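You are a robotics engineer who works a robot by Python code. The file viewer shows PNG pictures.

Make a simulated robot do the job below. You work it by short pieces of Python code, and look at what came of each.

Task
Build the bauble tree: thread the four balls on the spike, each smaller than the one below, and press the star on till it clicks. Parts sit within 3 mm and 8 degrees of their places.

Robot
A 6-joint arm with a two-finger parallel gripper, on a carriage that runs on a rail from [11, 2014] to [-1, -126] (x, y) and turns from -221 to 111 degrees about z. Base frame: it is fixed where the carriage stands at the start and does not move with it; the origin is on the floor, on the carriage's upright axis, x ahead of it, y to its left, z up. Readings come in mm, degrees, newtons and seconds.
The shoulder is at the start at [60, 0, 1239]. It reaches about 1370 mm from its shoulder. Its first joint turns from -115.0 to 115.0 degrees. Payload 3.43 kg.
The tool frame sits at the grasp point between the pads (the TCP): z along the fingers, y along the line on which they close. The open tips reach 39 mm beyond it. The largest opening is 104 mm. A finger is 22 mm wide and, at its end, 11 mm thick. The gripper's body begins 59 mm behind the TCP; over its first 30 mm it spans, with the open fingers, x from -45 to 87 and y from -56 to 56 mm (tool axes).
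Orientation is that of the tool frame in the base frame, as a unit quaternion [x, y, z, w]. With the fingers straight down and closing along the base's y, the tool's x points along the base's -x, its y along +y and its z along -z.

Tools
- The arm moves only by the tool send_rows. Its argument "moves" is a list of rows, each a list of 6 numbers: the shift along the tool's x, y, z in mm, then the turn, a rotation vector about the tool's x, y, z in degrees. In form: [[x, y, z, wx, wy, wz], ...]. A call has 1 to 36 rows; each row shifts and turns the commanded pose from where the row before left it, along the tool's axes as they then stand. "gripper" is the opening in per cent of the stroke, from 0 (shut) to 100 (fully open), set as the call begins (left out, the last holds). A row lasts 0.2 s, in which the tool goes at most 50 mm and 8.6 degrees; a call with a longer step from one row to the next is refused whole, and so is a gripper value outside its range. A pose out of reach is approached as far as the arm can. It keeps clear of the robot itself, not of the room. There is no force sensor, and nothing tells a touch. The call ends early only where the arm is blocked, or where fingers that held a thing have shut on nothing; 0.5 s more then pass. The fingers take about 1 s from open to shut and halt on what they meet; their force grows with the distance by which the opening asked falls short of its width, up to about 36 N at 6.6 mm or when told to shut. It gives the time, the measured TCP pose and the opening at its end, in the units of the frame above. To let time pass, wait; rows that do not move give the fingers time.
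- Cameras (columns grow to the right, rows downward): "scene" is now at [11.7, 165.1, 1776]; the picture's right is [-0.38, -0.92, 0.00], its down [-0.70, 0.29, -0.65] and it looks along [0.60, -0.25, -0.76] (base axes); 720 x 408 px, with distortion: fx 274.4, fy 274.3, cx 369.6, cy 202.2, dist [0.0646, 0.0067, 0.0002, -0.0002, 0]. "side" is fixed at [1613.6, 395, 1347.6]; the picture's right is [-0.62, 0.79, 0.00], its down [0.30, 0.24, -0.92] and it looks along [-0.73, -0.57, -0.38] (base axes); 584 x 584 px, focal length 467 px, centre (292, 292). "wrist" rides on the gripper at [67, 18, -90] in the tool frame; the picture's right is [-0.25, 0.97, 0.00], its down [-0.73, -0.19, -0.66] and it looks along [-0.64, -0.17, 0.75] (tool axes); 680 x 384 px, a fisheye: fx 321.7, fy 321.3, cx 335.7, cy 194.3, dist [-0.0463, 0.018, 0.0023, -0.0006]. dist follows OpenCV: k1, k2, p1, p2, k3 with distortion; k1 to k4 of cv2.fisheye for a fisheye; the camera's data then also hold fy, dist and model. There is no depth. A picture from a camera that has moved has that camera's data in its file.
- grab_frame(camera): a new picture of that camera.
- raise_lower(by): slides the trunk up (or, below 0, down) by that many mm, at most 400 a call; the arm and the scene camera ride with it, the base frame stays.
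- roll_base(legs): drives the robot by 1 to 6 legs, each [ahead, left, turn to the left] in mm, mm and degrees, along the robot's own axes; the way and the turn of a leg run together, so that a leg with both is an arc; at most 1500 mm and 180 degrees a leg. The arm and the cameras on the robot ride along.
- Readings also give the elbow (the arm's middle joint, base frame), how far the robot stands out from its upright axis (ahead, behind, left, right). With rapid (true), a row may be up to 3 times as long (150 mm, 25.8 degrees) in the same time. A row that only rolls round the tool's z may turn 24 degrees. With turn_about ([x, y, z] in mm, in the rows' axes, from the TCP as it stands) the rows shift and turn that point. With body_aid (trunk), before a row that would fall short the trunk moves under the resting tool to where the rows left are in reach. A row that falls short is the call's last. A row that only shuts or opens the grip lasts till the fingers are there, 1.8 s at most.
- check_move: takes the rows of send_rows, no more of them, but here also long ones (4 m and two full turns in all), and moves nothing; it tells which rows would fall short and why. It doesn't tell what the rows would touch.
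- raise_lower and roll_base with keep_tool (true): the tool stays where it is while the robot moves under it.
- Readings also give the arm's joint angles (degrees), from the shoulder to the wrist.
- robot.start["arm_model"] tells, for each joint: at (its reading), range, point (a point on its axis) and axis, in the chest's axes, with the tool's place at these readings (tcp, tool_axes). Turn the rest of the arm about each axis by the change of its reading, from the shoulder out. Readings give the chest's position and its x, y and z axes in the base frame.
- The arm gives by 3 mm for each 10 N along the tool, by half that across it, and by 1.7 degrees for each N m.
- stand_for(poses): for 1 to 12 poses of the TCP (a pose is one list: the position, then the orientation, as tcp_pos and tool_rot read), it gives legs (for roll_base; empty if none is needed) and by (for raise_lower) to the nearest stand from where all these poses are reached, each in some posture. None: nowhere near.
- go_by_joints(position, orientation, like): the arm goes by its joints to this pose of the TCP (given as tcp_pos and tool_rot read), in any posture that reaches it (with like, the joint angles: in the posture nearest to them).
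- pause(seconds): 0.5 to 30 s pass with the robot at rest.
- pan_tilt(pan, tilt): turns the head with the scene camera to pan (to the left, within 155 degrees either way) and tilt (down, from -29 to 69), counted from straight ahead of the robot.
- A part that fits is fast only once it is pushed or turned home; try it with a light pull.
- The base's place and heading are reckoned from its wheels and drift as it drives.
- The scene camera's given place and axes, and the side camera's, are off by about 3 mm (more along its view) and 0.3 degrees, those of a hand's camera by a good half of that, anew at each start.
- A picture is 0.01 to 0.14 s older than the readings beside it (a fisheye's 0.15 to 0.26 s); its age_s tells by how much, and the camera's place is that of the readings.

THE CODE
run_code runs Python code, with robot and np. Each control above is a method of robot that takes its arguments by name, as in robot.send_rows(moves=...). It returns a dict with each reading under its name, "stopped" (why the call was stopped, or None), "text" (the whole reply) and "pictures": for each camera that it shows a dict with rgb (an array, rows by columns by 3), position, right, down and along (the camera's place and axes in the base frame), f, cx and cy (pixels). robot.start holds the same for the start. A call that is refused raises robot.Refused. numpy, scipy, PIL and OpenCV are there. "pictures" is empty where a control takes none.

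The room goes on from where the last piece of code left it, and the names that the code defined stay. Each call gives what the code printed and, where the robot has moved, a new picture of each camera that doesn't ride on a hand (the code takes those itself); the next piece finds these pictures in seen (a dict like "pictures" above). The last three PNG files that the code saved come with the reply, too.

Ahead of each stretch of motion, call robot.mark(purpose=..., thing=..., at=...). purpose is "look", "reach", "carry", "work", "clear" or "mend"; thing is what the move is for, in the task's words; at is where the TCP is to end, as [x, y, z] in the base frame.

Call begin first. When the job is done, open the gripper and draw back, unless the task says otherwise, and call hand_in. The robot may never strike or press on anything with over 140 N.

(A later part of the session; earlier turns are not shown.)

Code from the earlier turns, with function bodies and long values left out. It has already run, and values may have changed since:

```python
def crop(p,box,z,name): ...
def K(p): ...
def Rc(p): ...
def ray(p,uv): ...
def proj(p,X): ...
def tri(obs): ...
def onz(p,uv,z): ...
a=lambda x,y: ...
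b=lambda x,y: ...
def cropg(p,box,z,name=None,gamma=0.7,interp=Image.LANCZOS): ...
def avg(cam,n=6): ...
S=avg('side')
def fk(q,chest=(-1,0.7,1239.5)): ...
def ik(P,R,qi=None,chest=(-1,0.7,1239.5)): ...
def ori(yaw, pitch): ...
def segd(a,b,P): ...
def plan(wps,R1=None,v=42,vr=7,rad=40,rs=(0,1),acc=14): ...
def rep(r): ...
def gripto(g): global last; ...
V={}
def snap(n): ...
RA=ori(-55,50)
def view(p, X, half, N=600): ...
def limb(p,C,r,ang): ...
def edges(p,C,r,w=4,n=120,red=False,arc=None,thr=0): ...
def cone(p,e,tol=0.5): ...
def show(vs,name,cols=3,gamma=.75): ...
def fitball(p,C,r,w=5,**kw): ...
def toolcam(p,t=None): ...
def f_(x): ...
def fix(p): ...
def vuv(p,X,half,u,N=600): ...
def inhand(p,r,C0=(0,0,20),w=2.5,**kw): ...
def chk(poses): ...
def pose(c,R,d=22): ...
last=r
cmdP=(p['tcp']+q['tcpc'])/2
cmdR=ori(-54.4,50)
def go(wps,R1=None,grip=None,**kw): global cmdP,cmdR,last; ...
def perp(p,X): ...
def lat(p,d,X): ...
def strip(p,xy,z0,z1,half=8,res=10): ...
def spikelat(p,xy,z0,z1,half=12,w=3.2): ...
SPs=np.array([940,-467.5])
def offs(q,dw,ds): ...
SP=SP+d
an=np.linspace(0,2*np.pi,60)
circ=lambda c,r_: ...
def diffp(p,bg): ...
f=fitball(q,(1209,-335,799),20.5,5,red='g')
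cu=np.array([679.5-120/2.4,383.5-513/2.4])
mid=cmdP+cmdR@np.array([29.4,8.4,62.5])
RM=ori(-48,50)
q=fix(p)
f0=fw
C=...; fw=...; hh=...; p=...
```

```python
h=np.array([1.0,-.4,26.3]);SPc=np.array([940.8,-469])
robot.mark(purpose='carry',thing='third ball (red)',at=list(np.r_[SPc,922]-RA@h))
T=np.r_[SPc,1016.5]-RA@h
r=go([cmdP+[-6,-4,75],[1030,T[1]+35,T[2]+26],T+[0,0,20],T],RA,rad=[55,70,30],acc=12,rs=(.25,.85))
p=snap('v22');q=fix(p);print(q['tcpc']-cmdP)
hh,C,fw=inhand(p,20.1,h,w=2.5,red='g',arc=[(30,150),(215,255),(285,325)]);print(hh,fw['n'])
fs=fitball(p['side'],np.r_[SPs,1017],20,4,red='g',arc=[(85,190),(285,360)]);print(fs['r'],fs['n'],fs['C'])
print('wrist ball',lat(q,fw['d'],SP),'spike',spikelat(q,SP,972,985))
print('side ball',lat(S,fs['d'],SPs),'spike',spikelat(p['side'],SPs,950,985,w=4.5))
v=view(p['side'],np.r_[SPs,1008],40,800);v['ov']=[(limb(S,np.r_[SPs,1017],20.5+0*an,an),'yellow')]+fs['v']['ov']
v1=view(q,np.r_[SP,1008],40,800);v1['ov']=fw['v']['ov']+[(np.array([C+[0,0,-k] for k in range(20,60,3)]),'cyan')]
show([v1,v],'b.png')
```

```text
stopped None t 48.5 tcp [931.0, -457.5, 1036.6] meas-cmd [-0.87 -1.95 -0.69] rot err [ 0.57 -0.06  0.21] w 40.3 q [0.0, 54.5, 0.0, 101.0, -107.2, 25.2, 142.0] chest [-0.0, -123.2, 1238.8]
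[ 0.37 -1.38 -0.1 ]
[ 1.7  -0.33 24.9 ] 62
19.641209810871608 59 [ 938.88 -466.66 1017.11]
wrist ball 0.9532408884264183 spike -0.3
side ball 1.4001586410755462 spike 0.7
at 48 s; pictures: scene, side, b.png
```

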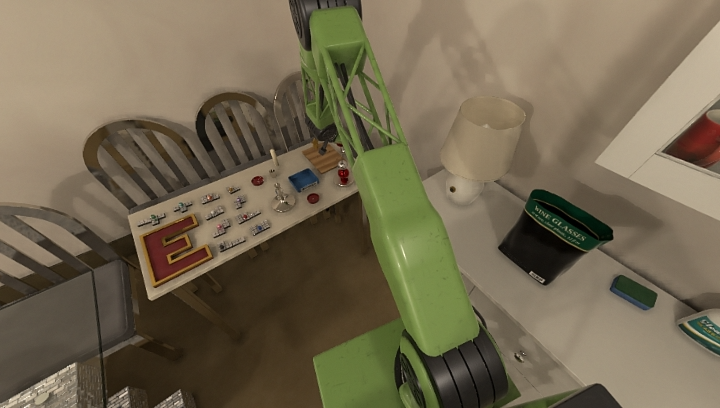

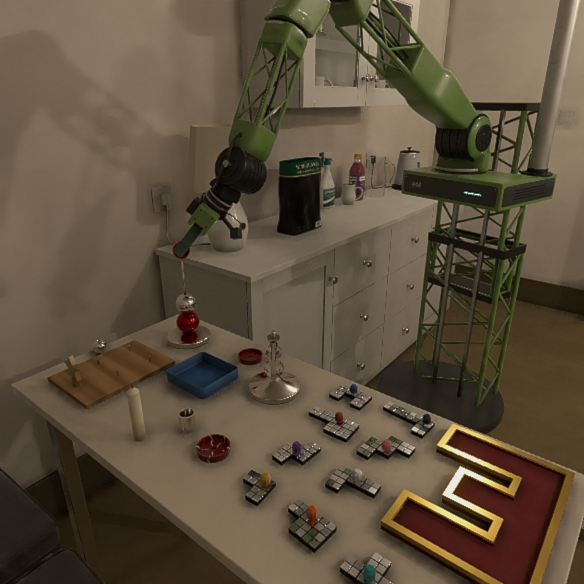

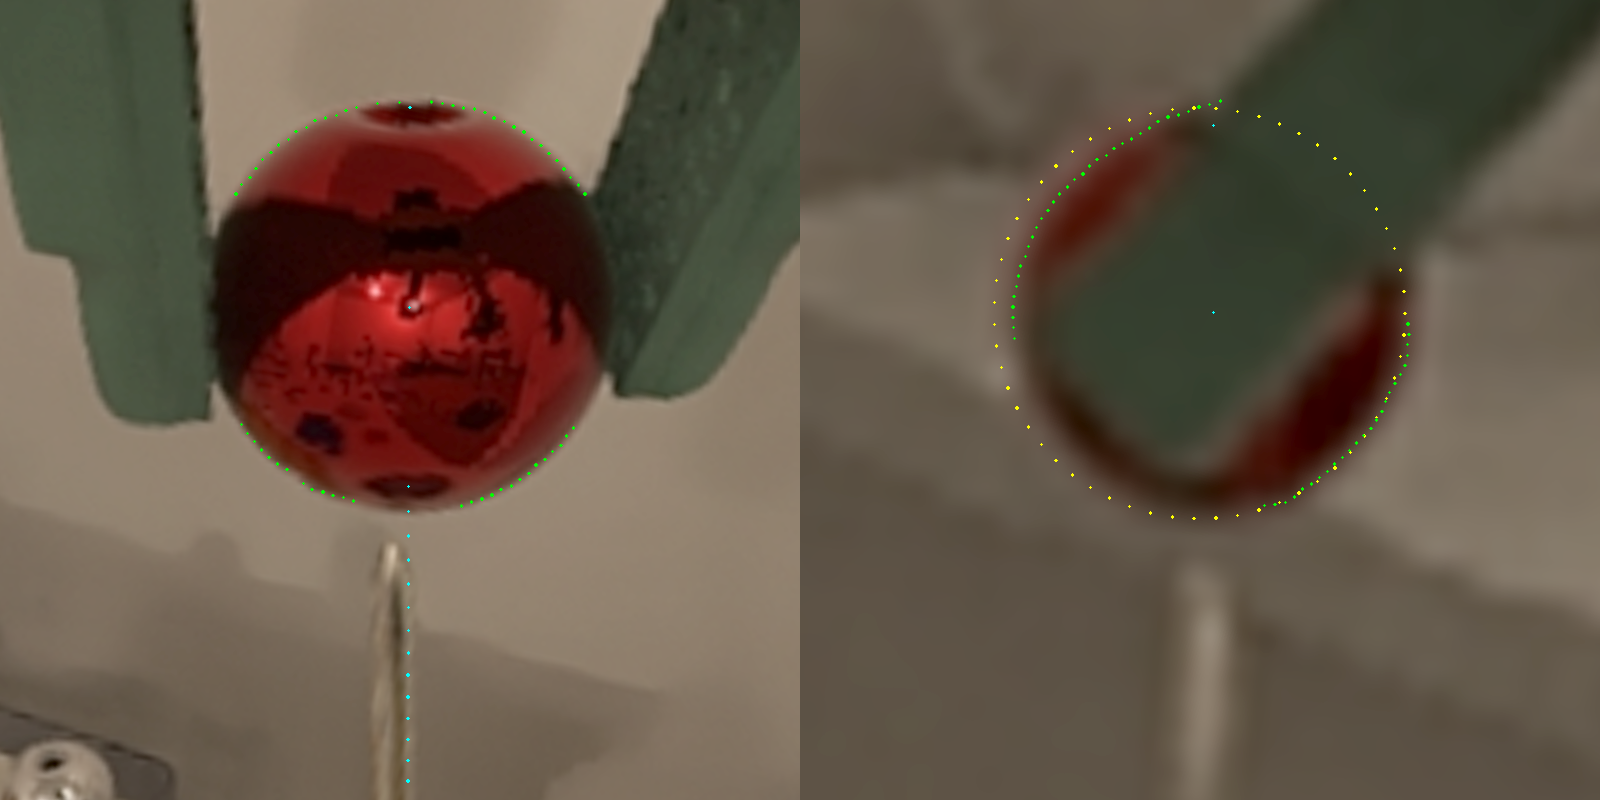

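```python
d=offs(q,-1.5,-1.3);print(d)
r=go([cmdP+np.r_[d,-3],cmdP+np.r_[d,-26]],v=8,acc=4,rad=2)
p=snap('v23');q=fix(p);print(q['tcpc']-cmdP)
hh,C,fw=inhand(p,20.1,h,w=2.5,red='g',arc=[(30,150),(215,255),(285,325)]);print(hh,fw['n'])
fs=fitball(p['side'],np.r_[SPs,991],20,4,red='g',arc=[(85,190),(285,360)]);print(fs['r'],fs['n'],fs['C'])
print('wrist ball',lat(q,fw['d'],SP),'spike',spikelat(q,SP,945,962))
print('side ball',lat(S,fs['d'],SPs),'spike',spikelat(p['side'],SPs,920,965,w=4.5))
v=view(p['side'],np.r_[SPs,982],40,800);v['ov']=fs['v']['ov']
v1=view(q,np.r_[SP,982],40,800);v1['ov']=fw['v']['ov']+[(np.array([C+[0,0,-k] for k in range(20,60,3)]),'cyan')]
show([v1,v],'b.png')
```

```text
[1.67 0.03]
stopped None t 49.9 tcp [931.8, -457.0, 1011.0] meas-cmd [-1.74 -1.48 -0.29] rot err [0.44 0.   0.27] w 40.3 q [-0.1, 56.5, 0.0, 100.5, -110.0, 25.8, 145.2] chest [0.1, -123.2, 1238.8]
[ 1.73 -1.31  0.25]
[ 1.72 -0.37 24.91] 62
19.647885434038624 60 [ 939.54 -467.25  991.28]
wrist ball -1.756327662174374 spike -1.3
side ball 0.5161853650470934 spike 0.9
at 50 s; pictures: scene, side, b.png
```

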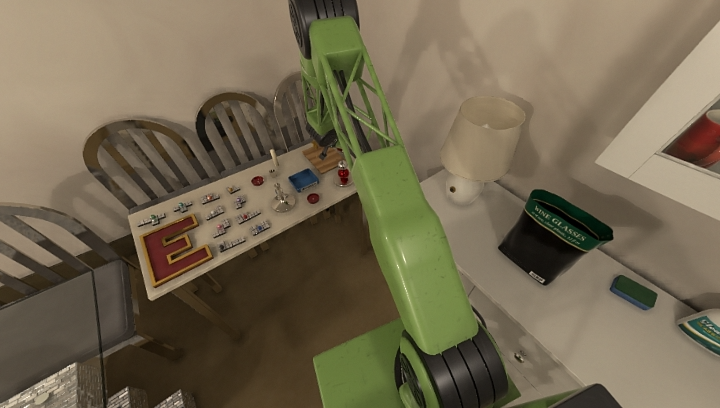

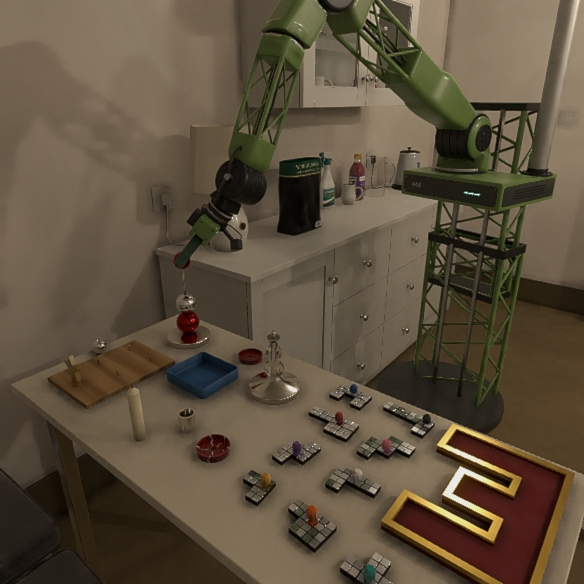

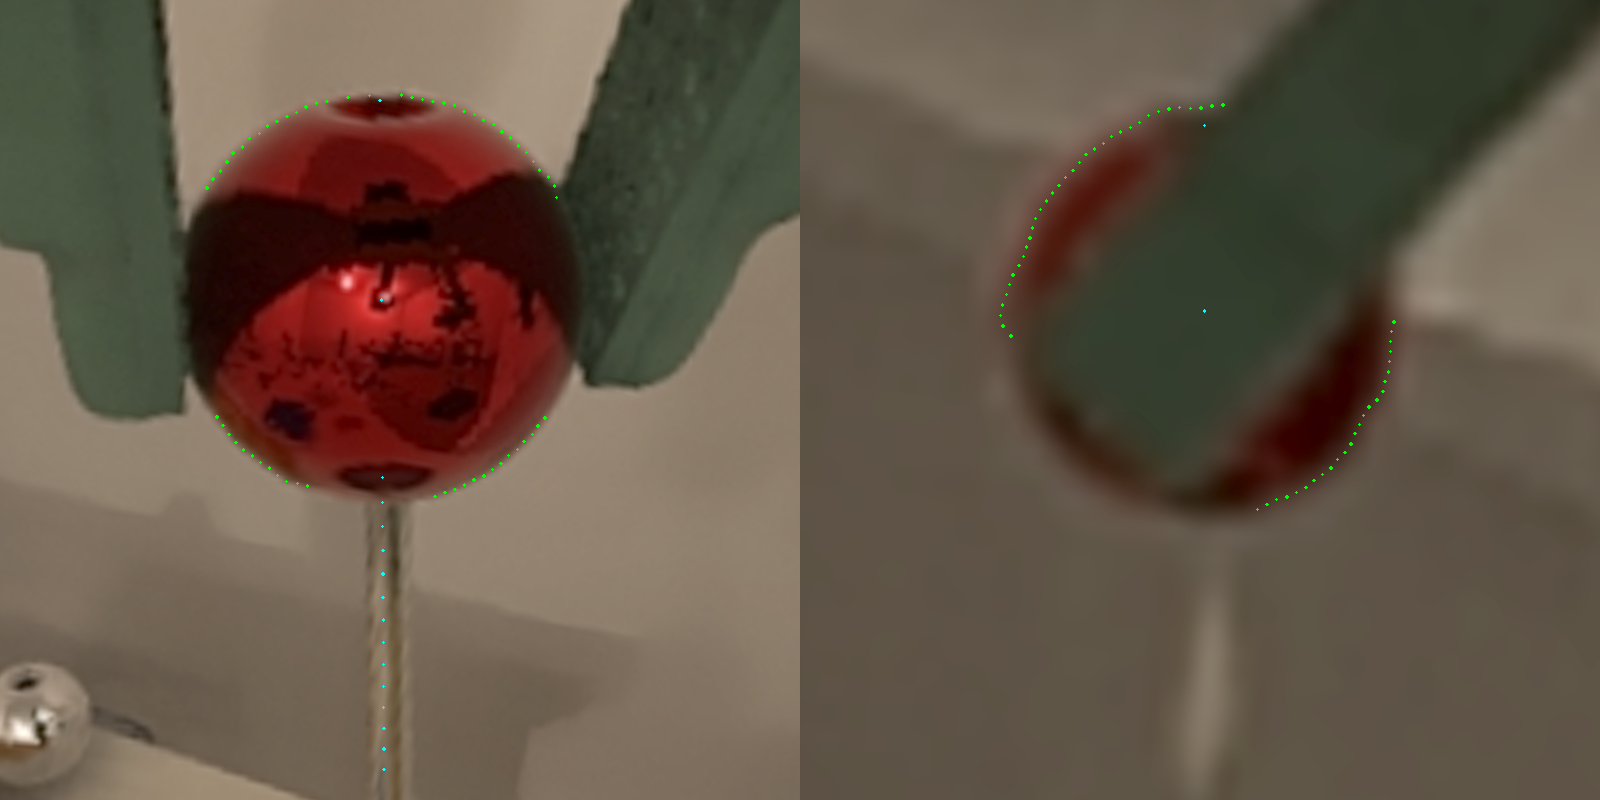

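```python
r=go([cmdP+[-.3,-.3,-69]],v=15,acc=5)
p=snap('v24');q=fix(p);print(q['tcpc']-cmdP)
hh,C,fw=inhand(p,20.1,h,w=2.5,red='g',arc=[(30,75),(105,150),(215,245),(295,325)]);print(hh,fw['n'])
SPc=(cmdP+RA@np.array([1.7,-.35,24.9]))[:2];print('SPc',SPc)
fs=fitball(p['side'],np.r_[SPs,922],20,4,red='g',arc=[(95,190),(295,360)]);print(fs['r'],fs['n'],fs['C'])
v=view(p['side'],np.r_[SPs,890],100,600);v['ov']=fs['v']['ov']
f=fitball(q,(1118,-589,795),16.5,5);print('small',f['C'],f['r'],f['n'],onz(q,f['uv'],794.5));ob=[(q,f['uv'])];vs=[f['v']]
for n in ('v18','v19','v21'):
    q_=fix(V[n]);f=fitball(q_,(1118,-589,795),16.5,5);ob.append((q_,f['uv']));vs.append(f['v']);print(n,f['C'],f['r'],f['n'])
print(tri(ob))
show(vs,'a.png',4)
show([view(q,np.r_[SP,905],60,600),v,view(p['side'],(1118,-589,795),40,600)],'b.png')
```

```text
stopped None t 51.9 tcp [932.8, -456.6, 941.8] meas-cmd [-0.44 -0.78 -0.49] rot err [ 0.53 -0.05  0.31] w 40.3 q [-0.1, 61.5, 0.0, 99.5, -117.4, 27.4, 153.4] chest [-0.0, -123.1, 1238.8]
[ 0.24 -0.19  2.19]
[ 1.67 -0.37 24.88] 49
SPc [ 941.39 -468.07]
19.47660053676379 54 [ 939.02 -467.05  922.65]
small [1116.22 -589.82  793.75] 16.78208065240379 96 [1115.21 -588.78  794.5 ]
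v18 [1115.65 -589.02  795.56] 13.233241683617202 73
v19 [1119.15 -589.04  795.06] 11.118924500953403 69
v21 [1118.5  -589.07  795.4 ] 10.38606650993879 84
(array([1117.45, -590.48,  794.64]), [array([0.71, 1.08]), array([ 1.53, -0.57]), array([-1.4 , -0.09]), array([-0.89, -0.45])])
at 52 s; pictures: scene, side, a.png, b.png
```

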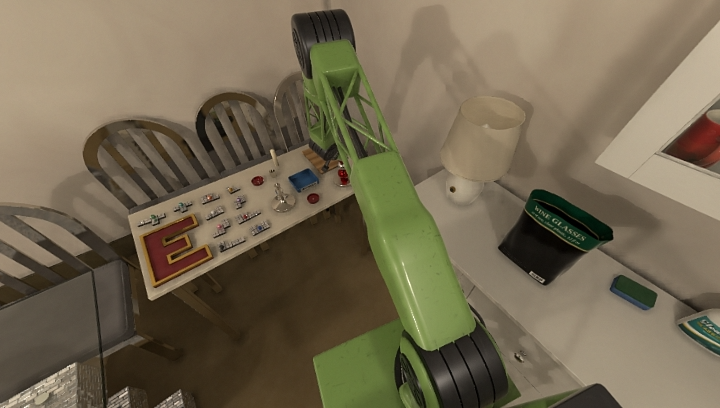

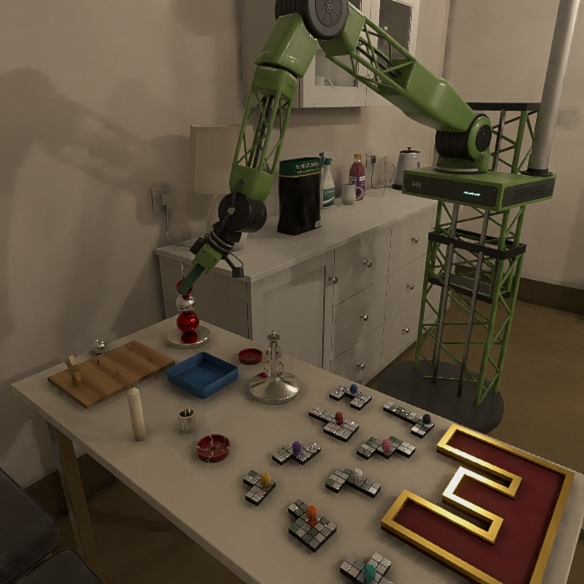

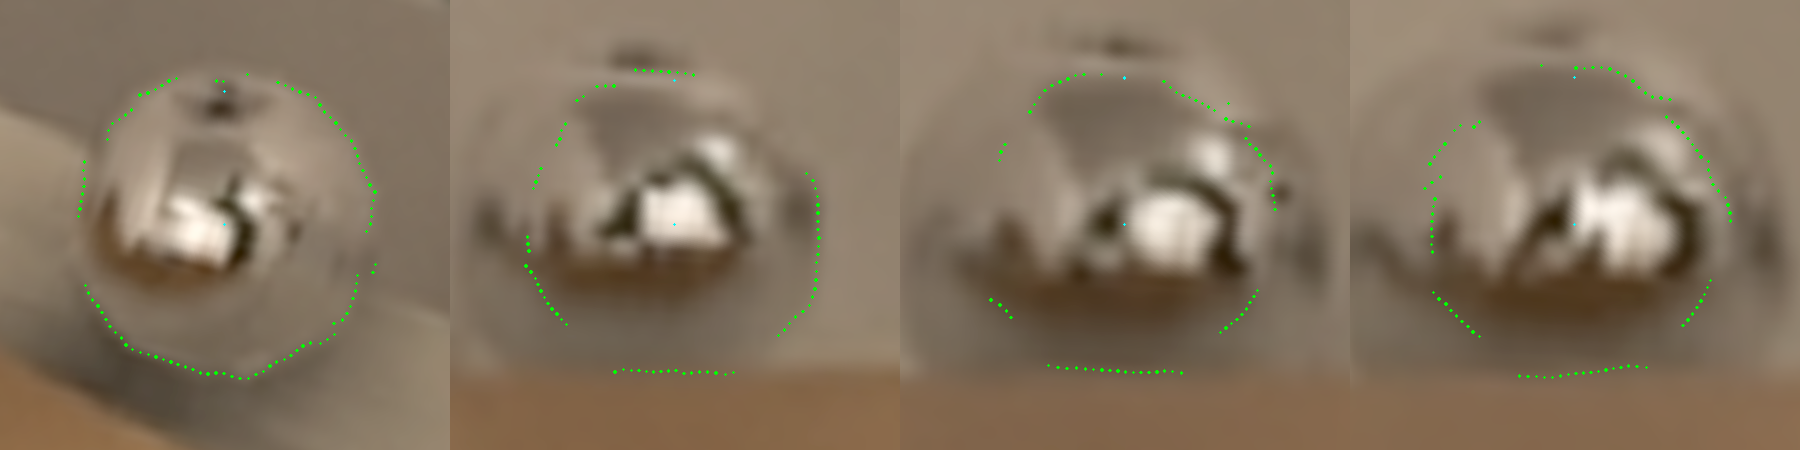

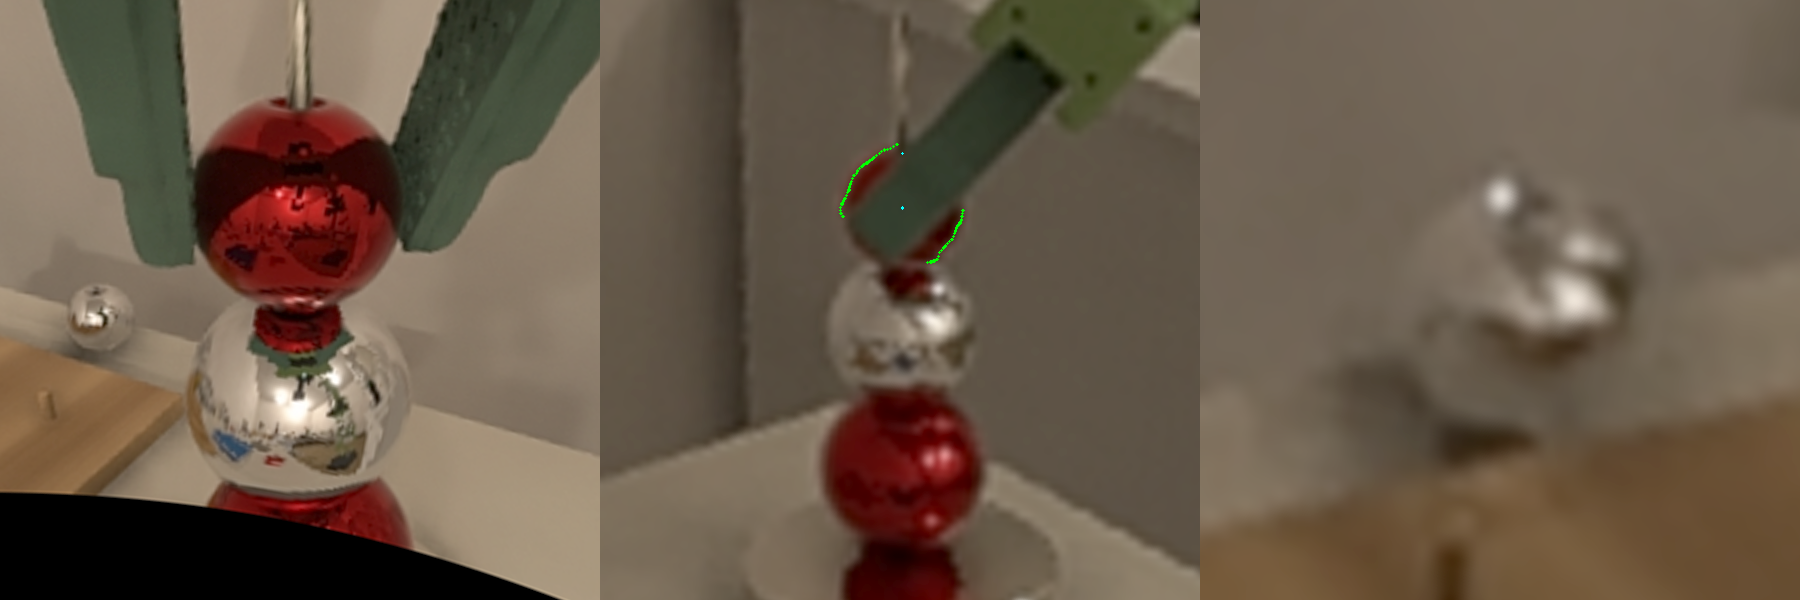

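```python
def clear(wps,R1,w=52,**kw):
    rows,P,Rs=plan(wps,R1,**kw);ch=np.array(last['chest position']);Ca=np.array(last['chest axes']).T;qi=np.array(last['joint angles'])
    sp=np.array([[941.4,-468,z] for z in range(790,992,2)],float)
    for Pn,Rn in zip(P,Rs):
        qi,e=ik(Ca.T@(Pn-ch),Ca.T@Rn,qi,(0,0,0));pts=fk(qi,(0,0,0))[2]@Ca.T+ch
        L=(sp-Pn)@Rn
        box=lambda lo,hi:np.linalg.norm(np.maximum(np.maximum(np.array(lo)-L,L-hi),0),axis=1).min()
        print(Pn.round(0),qi.round(0),'forearm',round(segd(pts[4],pts[5],sp)),'fingers',round(min(box((-12,w/2,-60),(12,w/2+17,39)),box((-12,-w/2-17,-60),(12,-w/2,39)))),'body',round(box((-45,-62,-150),(87,62,-59))))
sm=np.array([1117,-590,794.5]);RT=ori(-80,50)
wp=[cmdP+[-10,16,118],[1055,-465,1050],sm-RT[:,2]*150,sm-RT[:,2]*92]
clear(wp,RT,rad=[45,60,30],rs=(.25,.8))
```

```text
[ 933. -455.  949.] [  -0.   61.    0.  100. -117.   28.  153.] forearm 197 fingers 26 body 37
[ 931. -452.  968.] [  -0.   60.    0.  100. -115.   28.  151.] forearm 212 fingers 25 body 54
[ 928. -448. 1000.] [  -1.   57.    0.  102. -112.   27.  148.] forearm 238 fingers 25 body 82
[ 929. -444. 1038.] [  -1.   54.    0.  102. -107.   26.  143.] forearm 269 fingers 27 body 113
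[ 960. -447. 1057.] [ -2.  54.   0.  97. -94.  27. 132.] forearm 275 fingers 30 body 116
[ 998. -454. 1054.] [ -2.  57.   0.  89. -81.  30. 122.] forearm 266 fingers 42 body 99
[1034. -462. 1044.] [ -3.  60.   0.  82. -71.  33. 115.] forearm 258 fingers 65 body 84
[1062. -471. 1018.] [ -3.  64.   0.  75. -65.  37. 111.] forearm 242 fingers 80 body 73
[1076. -479.  984.] [ -3.  68.   0.  69. -62.  40. 111.] forearm 222 fingers 86 body 70
[1088. -487.  947.] [ -3.  72.   0.  64. -59.  44. 111.] forearm 207 fingers 97 body 78
[1099. -498.  912.] [ -2.  76.   0.  59. -58.  45. 110.] forearm 190 fingers 107 body 88
[1104. -515.  885.] [ -1.  78.   0.  55. -57.  45. 109.] forearm 170 fingers 112 body 90
[1106. -528.  870.] [ -1.  80.   0.  53. -57.  44. 108.] forearm 156 fingers 116 body 90
[1107. -532.  865.] [ -1.  80.   0.  52. -57.  44. 107.] forearm 152 fingers 117 body 90
at 52 s; pictures: none, as the robot has not moved
```

```python
robot.mark(purpose='clear',thing='third ball (red)',at=list(wp[0]))
r=gripto(55)
robot.mark(purpose='reach',thing='smallest ball (silver)',at=list(sm-RT[:,2]*29))
r=go(wp,RT,rad=[45,60,30],rs=(.25,.8),acc=12)
p=snap('v25');q=fix(p);print(q['tcpc']-cmdP)
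cropg(p,(0,0,680,384),2.4,None).rotate(180).save('a.png')
hh,C,fw=inhand(p,16.5,(0,0,92),w=4);print(hh,C,fw['n'],fw['r'])
show([fw['v'],view(p['side'],sm,40,450),view(p['side'],np.r_[SPs,890],110,450)],'b.png')
```

```text
stopped None t 52.4 tcp [932.8, -456.6, 941.8] meas-cmd [-0.44 -0.78 -0.49] rot err [ 0.53 -0.05  0.31] w 57.4 q [-0.1, 61.5, 0.0, 99.5, -117.4, 27.4, 153.4] chest [0.1, -123.1, 1238.8]
stopped None t 55.7 tcp [1107.3, -528.9, 864.9] meas-cmd [ 0.57  2.86 -0.08] rot err [ 0.44 -0.08 -0.12] w 57.4 q [-0.6, 80.3, 0.0, 52.5, -56.4, 44.3, 107.1] chest [-0.0, -123.2, 1238.8]
[-0.92  1.32  1.06]
[-0.88 -0.84 93.87] [1115.74 -590.35  794.45] 74 16.321957976227225
at 56 s; pictures: scene, side, a.png, b.png
```

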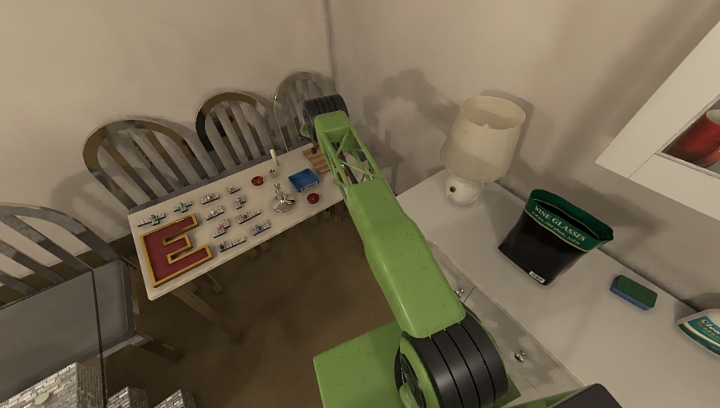

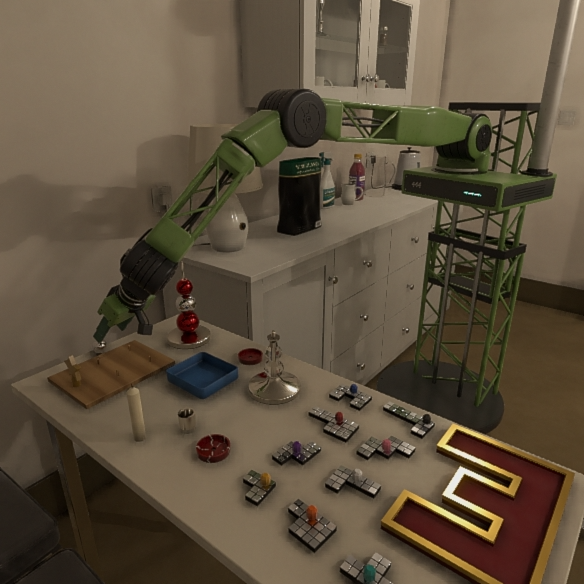

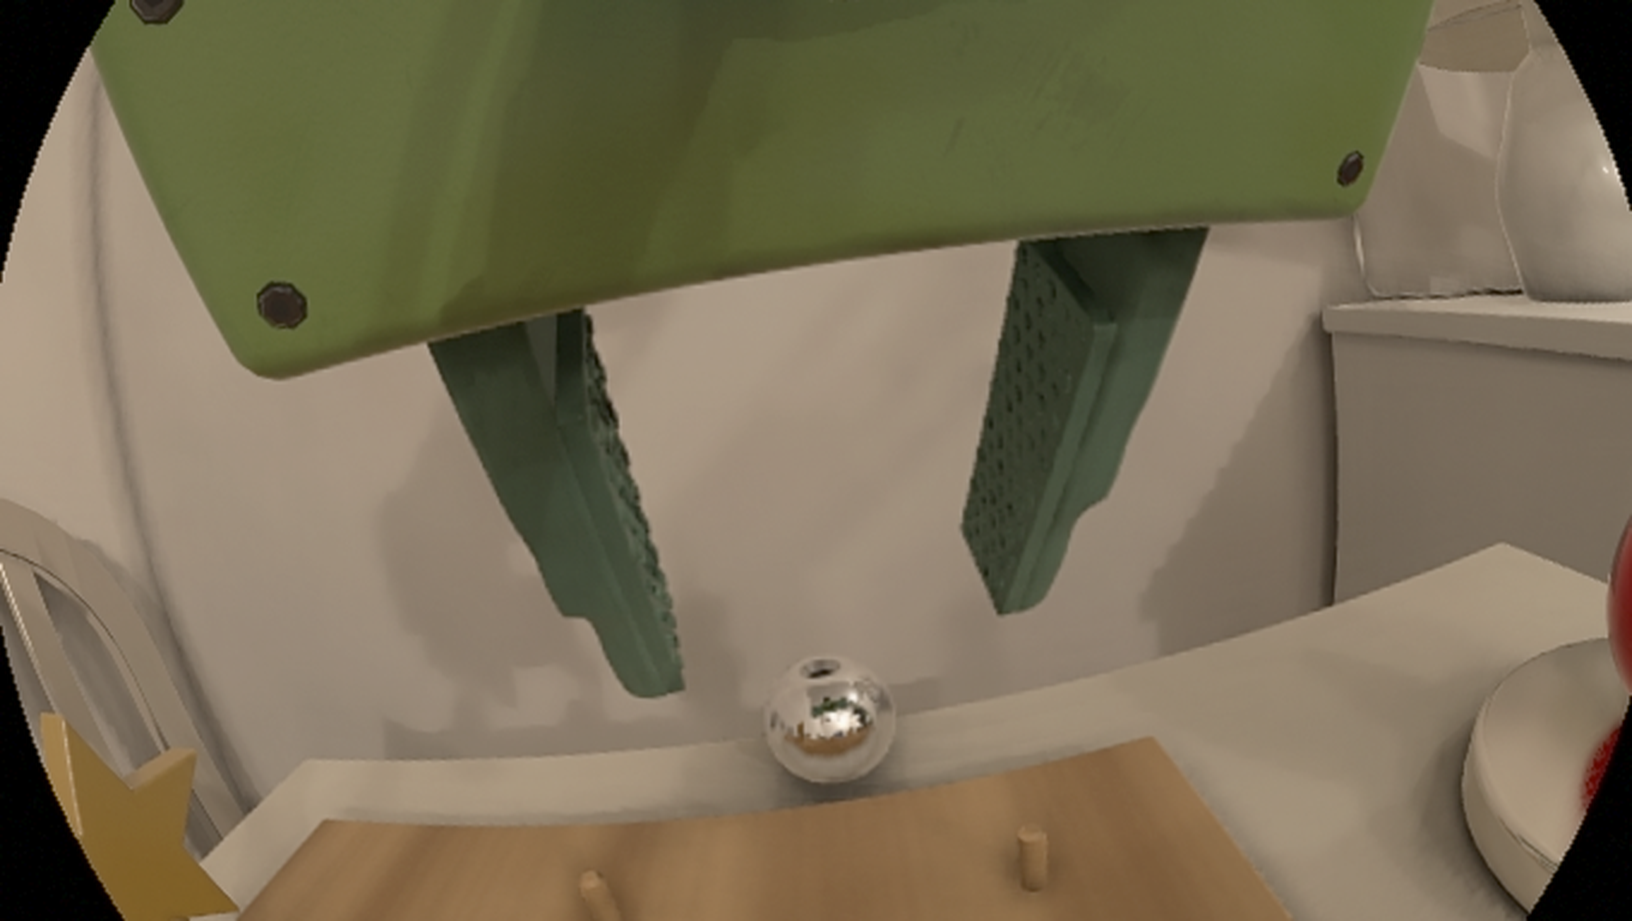

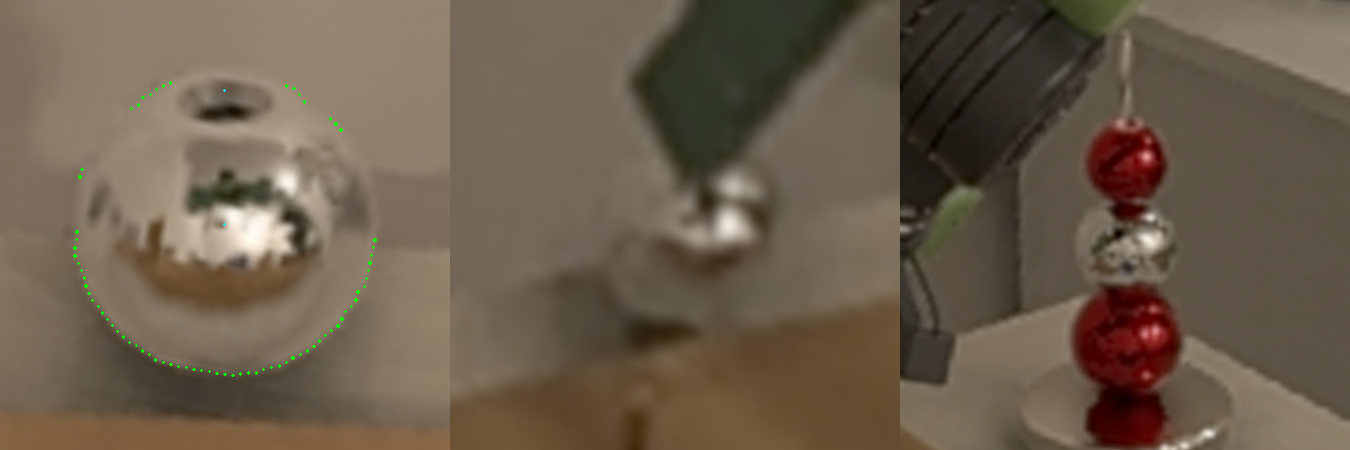

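```python
wp=[cmdP+cmdR@[-2,-.7,56]];clear([cmdP+cmdR@[-2,-.7,66]],RT)
r=go(wp,v=22,acc=10)
p=snap('v26');q=fix(p);print(q['tcpc']-cmdP)
hh,C,fw=inhand(p,16.5,(1,0,38),w=3);print(hh,C,fw['n'],fw['r'])
show([fw['v'],view(p['side'],sm,40,450),view(p['side'],np.r_[SPs,950],150,450)],'b.png')
```

```text
[1110. -553.  840.] [  1.  83.   0.  48. -56.  45. 105.] forearm 128 fingers 127 body 89
[1114. -575.  816.] [  2.  86.   0.  44. -55.  45. 102.] forearm 104 fingers 139 body 89
stopped None t 56.9 tcp [1112.0, -566.8, 821.0] meas-cmd [-0.56  2.04 -2.36] rot err [ 0.44 -0.08 -0.12] w 57.4 q [1.3, 85.4, 0.0, 44.9, -54.6, 44.6, 102.8] chest [0.2, -123.1, 1238.9]
[ 0.62 -0.04 -1.99]
[ 0.5   0.06 38.76] [1117.53 -592.82  791.2 ] 77 16.399758017866354
at 57 s; pictures: scene, side, b.png
```

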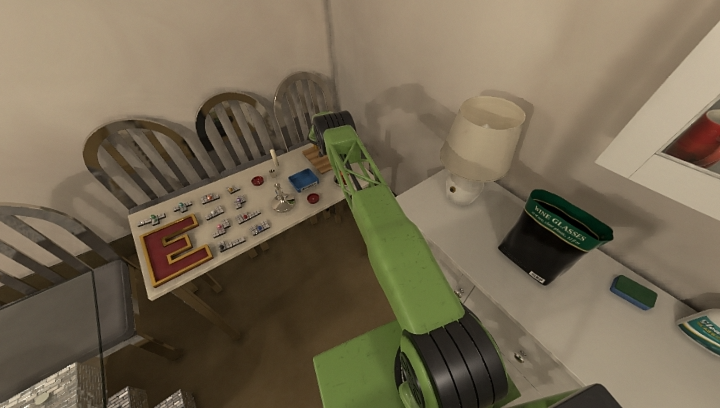

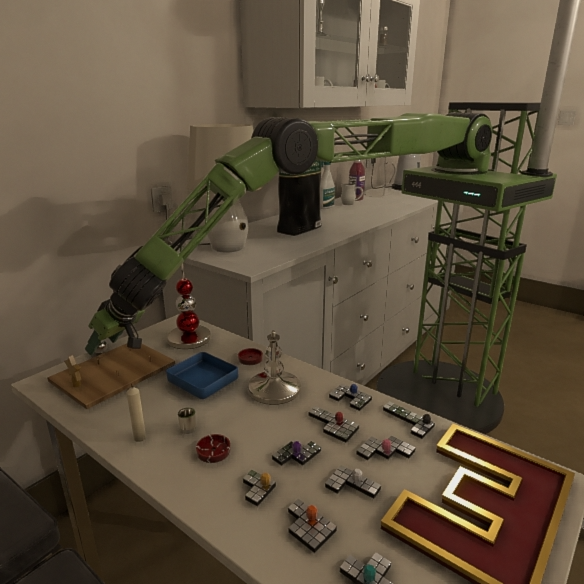

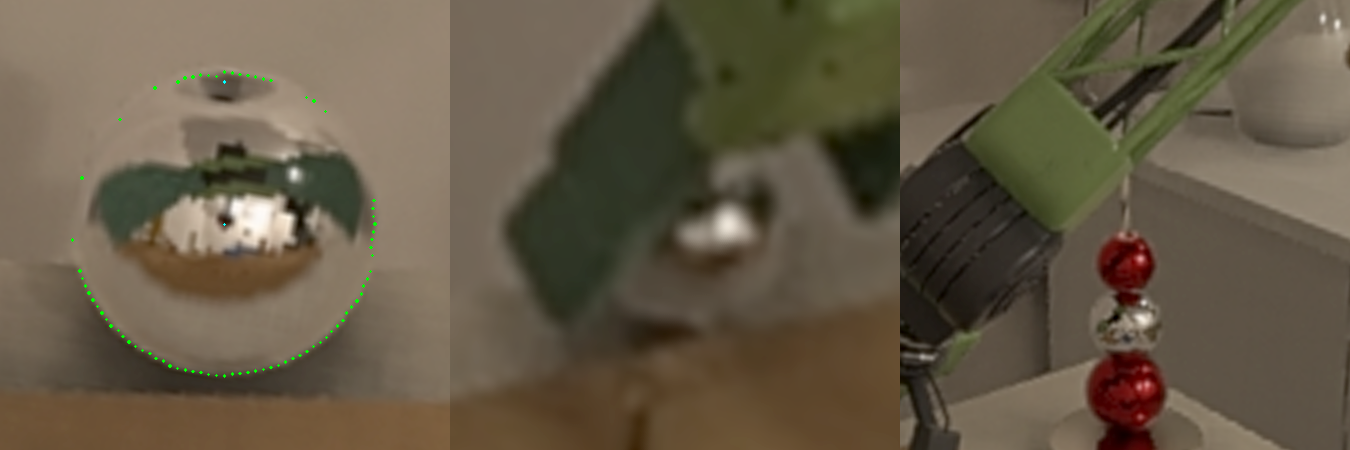

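```python
r=go([cmdP+cmdR@[-.7,.3,8]],v=10,acc=10,grip=42)
p=snap('v27');hh,C,fw=inhand(p,16.5,(1.5,0,30),w=2.5,arc=[(-240,60)]);print(hh,C,fw['n'],fw['r']);f0=fw
if abs(hh[1]+.3)<1.0 and hh[2]<32.5:
    r=gripto(27)
    p=snap('v28');hh,C,fw=inhand(p,16.5,(1.5,0,30),w=2.5,arc=[(30,65),(115,150),(215,325)]);print(hh,C,fw['n'],fw['r'])
show([f0['v'],fw['v'],view(p['side'],sm,40,450)],'b.png')
```

```text
stopped None t 57.6 tcp [1113.0, -573.7, 815.4] meas-cmd [-0.84  0.68 -2.28] rot err [ 0.44 -0.08 -0.12] w 43.2 q [1.6, 86.0, 0.0, 43.7, -54.2, 44.7, 102.0] chest [0.2, -123.2, 1238.8]
[ 2.66  1.26 26.76] [1117.27 -589.2   795.38] 69 16.932150217052847
at 58 s; pictures: scene, side, b.png
```

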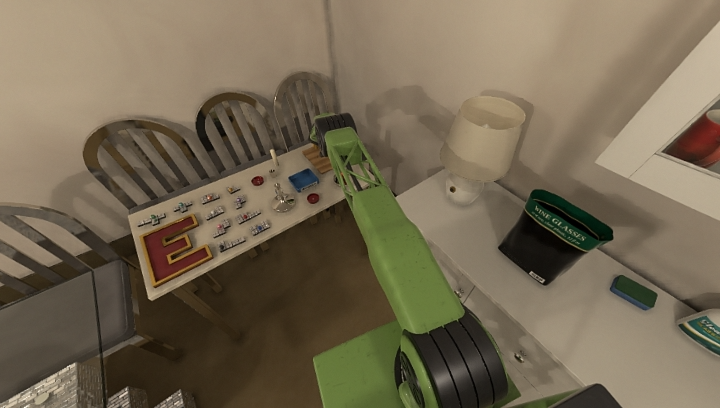

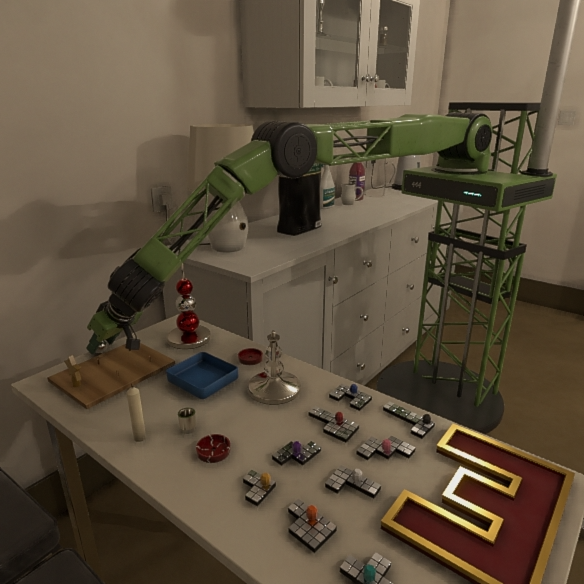

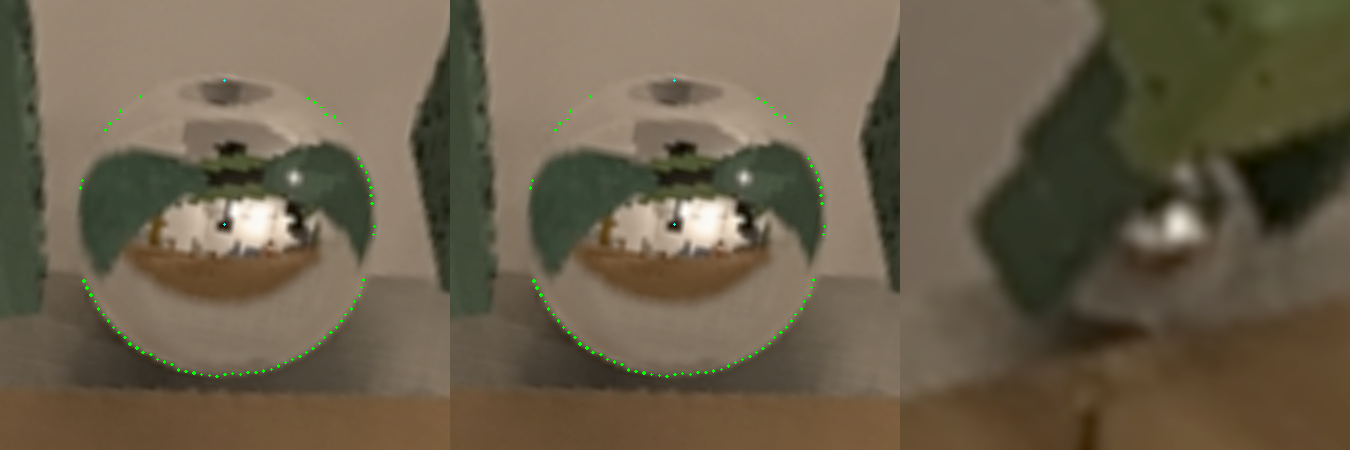

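```python
r=go([cmdP+cmdR@[0,1.1,0]],v=10,acc=10)
p=snap('v27b');hh,C,fw=inhand(p,16.7,(1.5,0,29),w=2.5,arc=[(-240,60)]);print(hh,C,fw['n'],fw['r']);f0=fw
if abs(hh[1]+.3)<1.3:
    r=gripto(27.5)
    p=snap('v28');hh,C,fw=inhand(p,16.7,(1.5,0,29),w=2.5,arc=[(30,65),(115,150),(215,325)]);print(hh,C,fw['n'],fw['r'])
show([f0['v'],fw['v'],view(p['side'],sm,40,450)],'b.png')
```

```text
stopped None t 57.9 tcp [1113.0, -573.7, 815.6] meas-cmd [-1.92  0.49 -2.08] rot err [ 0.44 -0.08 -0.12] w 43.2 q [1.6, 86.0, 0.0, 43.7, -54.2, 44.7, 102.0] chest [0.1, -123.2, 1238.8]
[ 1.75  0.96 28.64] [1117.31 -591.02  794.62] 70 16.767712839883444
stopped None t 58.7 tcp [1114.7, -573.0, 817.1] meas-cmd [-0.22  1.19 -0.58] rot err [ 0.44 -0.08 -0.12] w 32.8 q [1.6, 86.2, 0.0, 43.4, -54.1, 44.8, 101.9] chest [0.1, -123.1, 1238.8]
[ 1.64 -0.46 28.18] [1118.4  -591.78  794.39] 46 16.787131884116498
at 59 s; pictures: scene, side, b.png
```

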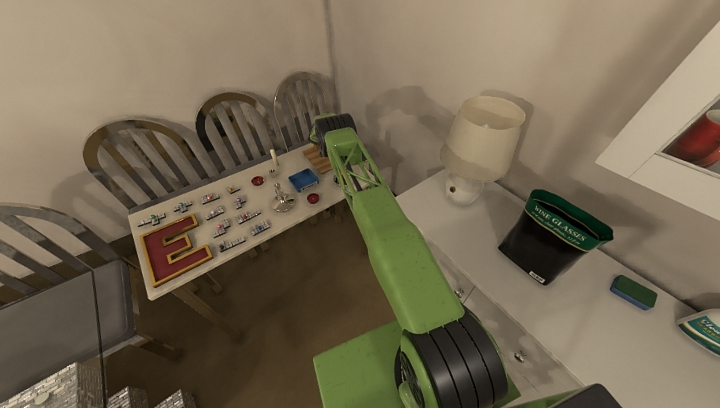

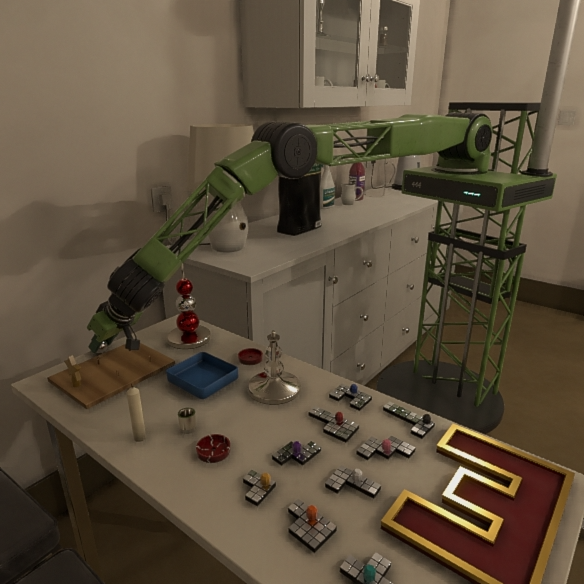

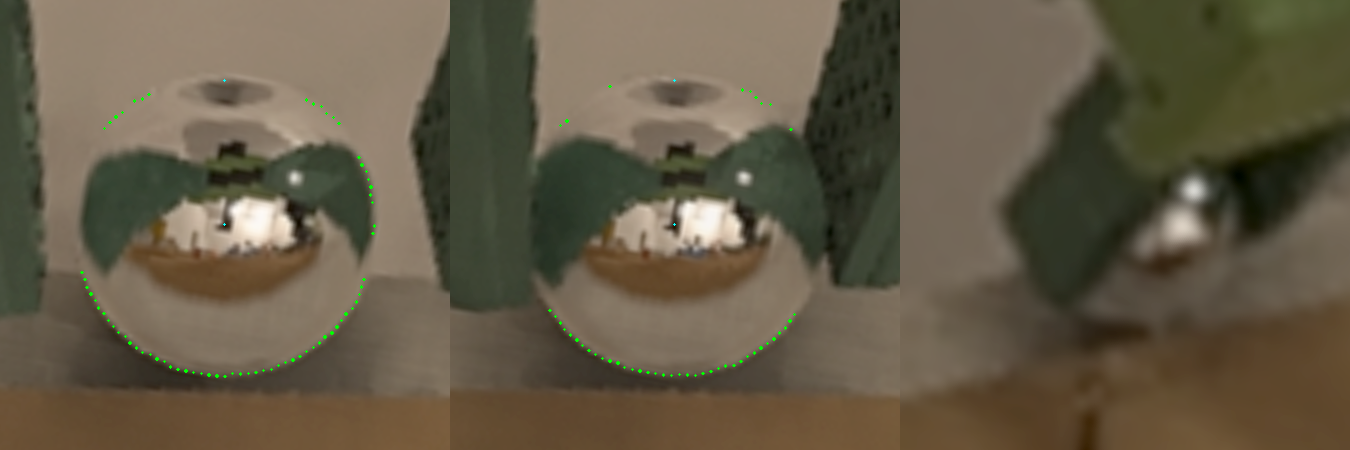

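```python
h=np.array([1.6,-.45,28.2]);SPc=np.array([942.1,-469.3])
robot.mark(purpose='carry',thing='smallest ball (silver)',at=list(np.r_[SPc,958]-RA@h))
T=np.r_[SPc,1012.5]-RA@h
wp=[cmdP+[-2,22,80],[1055,T[1]-10,T[2]+28],T+[0,0,20],T]
clear(wp,RA,w=33,rad=[55,70,30],acc=12,rs=(.4,.88))
r=go(wp,RA,rad=[55,70,30],acc=12,rs=(.4,.88))
p=snap('v29');q=fix(p);print(q['tcpc']-cmdP)
hh,C,fw=inhand(p,16.7,h,w=2,arc=[(30,65),(115,150),(215,255),(285,325)]);print(hh,fw['n'])
C=q['tcpc']+q['Rt']@h
print('wrist ball',lat(q,C-q['position'],SP),'spike',spikelat(q,SP,972,985))
print('side spike',spikelat(p['side'],SPs,960,985,w=4.5))
v=view(p['side'],np.r_[SPs,1005],35,700);v['ov']=[(limb(S,np.r_[SPs,1013],16.8+0*an,an),'lime')]
v2=view(diffp(p['side'],S),np.r_[SPs,1005],35,700);v2['ov']=v['ov']
v1=view(q,np.r_[SP,1005],35,700);v1['ov']=[(limb(q,C,16.7+0*an,an),'lime'),(np.array([C+[0,0,-k] for k in range(18,60,3)]),'cyan')]
show([v1,v,v2],'b.png')
```

```text
[1115. -573.  823.] [  1.  86.   0.  44. -55.  45. 102.] forearm 111 fingers 147 body 91
[1114. -568.  841.] [  1.  84.   0.  46. -55.  45. 103.] forearm 123 fingers 144 body 91
[1113. -560.  869.] [  1.  81.   0.  49. -55.  45. 103.] forearm 143 fingers 140 body 91
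[1107. -545.  908.] [  0.  78.   0.  54. -56.  45. 105.] forearm 170 fingers 130 body 88
[1097. -528.  944.] [ -1.  74.   0.  59. -57.  45. 107.] forearm 192 fingers 116 body 81
[1084. -509.  979.] [ -1.  70.   0.  65. -59.  43. 108.] forearm 212 fingers 104 body 69
[1072. -491. 1014.] [ -2.  66.   0.  71. -63.  38. 109.] forearm 234 fingers 98 body 66
[1049. -474. 1044.] [ -2.  61.   0.  79. -68.  34. 111.] forearm 255 fingers 87 body 78
[1013. -463. 1059.] [ -2.  57.   0.  87. -79.  29. 118.] forearm 265 fingers 63 body 93
[ 971. -458. 1058.] [ -1.  55.   0.  95. -94.  26. 129.] forearm 267 fingers 39 body 105
[ 942. -456. 1054.] [  -0.   54.    0.  100. -103.   25.  137.] forearm 272 fingers 28 body 114
[ 933. -455. 1041.] [  -0.   54.    0.  101. -106.   26.  142.] forearm 264 fingers 21 body 108
[ 933. -455. 1035.] [  -0.   55.    0.  101. -107.   26.  142.] forearm 260 fingers 18 body 103
stopped None t 61.8 tcp [930.6, -457.1, 1034.6] meas-cmd [-2.17 -1.9  -0.53] rot err [ 0.2  -0.25 -0.2 ] w 32.8 q [-0.1, 54.7, 0.0, 101.1, -108.0, 25.9, 143.2] chest [-0.0, -123.1, 1238.8]
[ 0.56 -1.37 -0.3 ]
[-2.68 -2.17 37.95] 31
wrist ball -0.33623559553821813 spike -0.5
side spike 0.5
at 62 s; pictures: scene, side
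```

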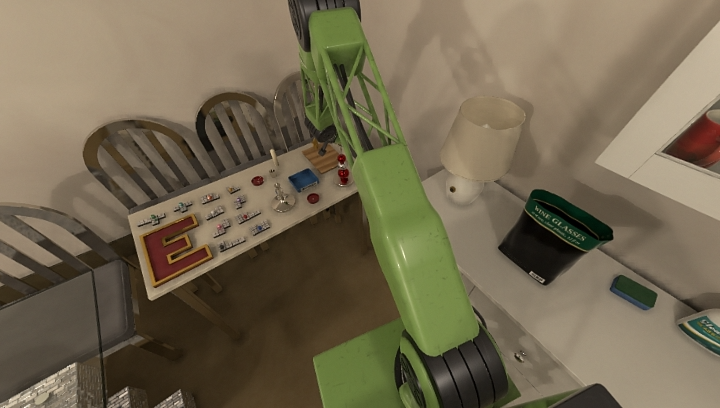

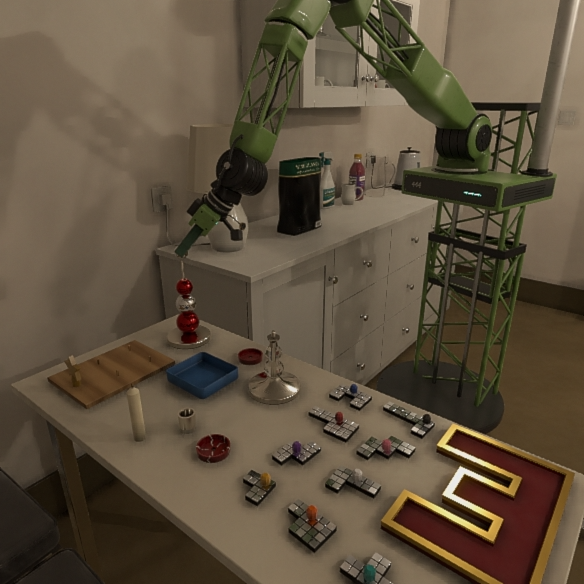

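```python
show([v1,v,v2],'c.png',2)
```

```text
at 62 s; pictures: c.png
```

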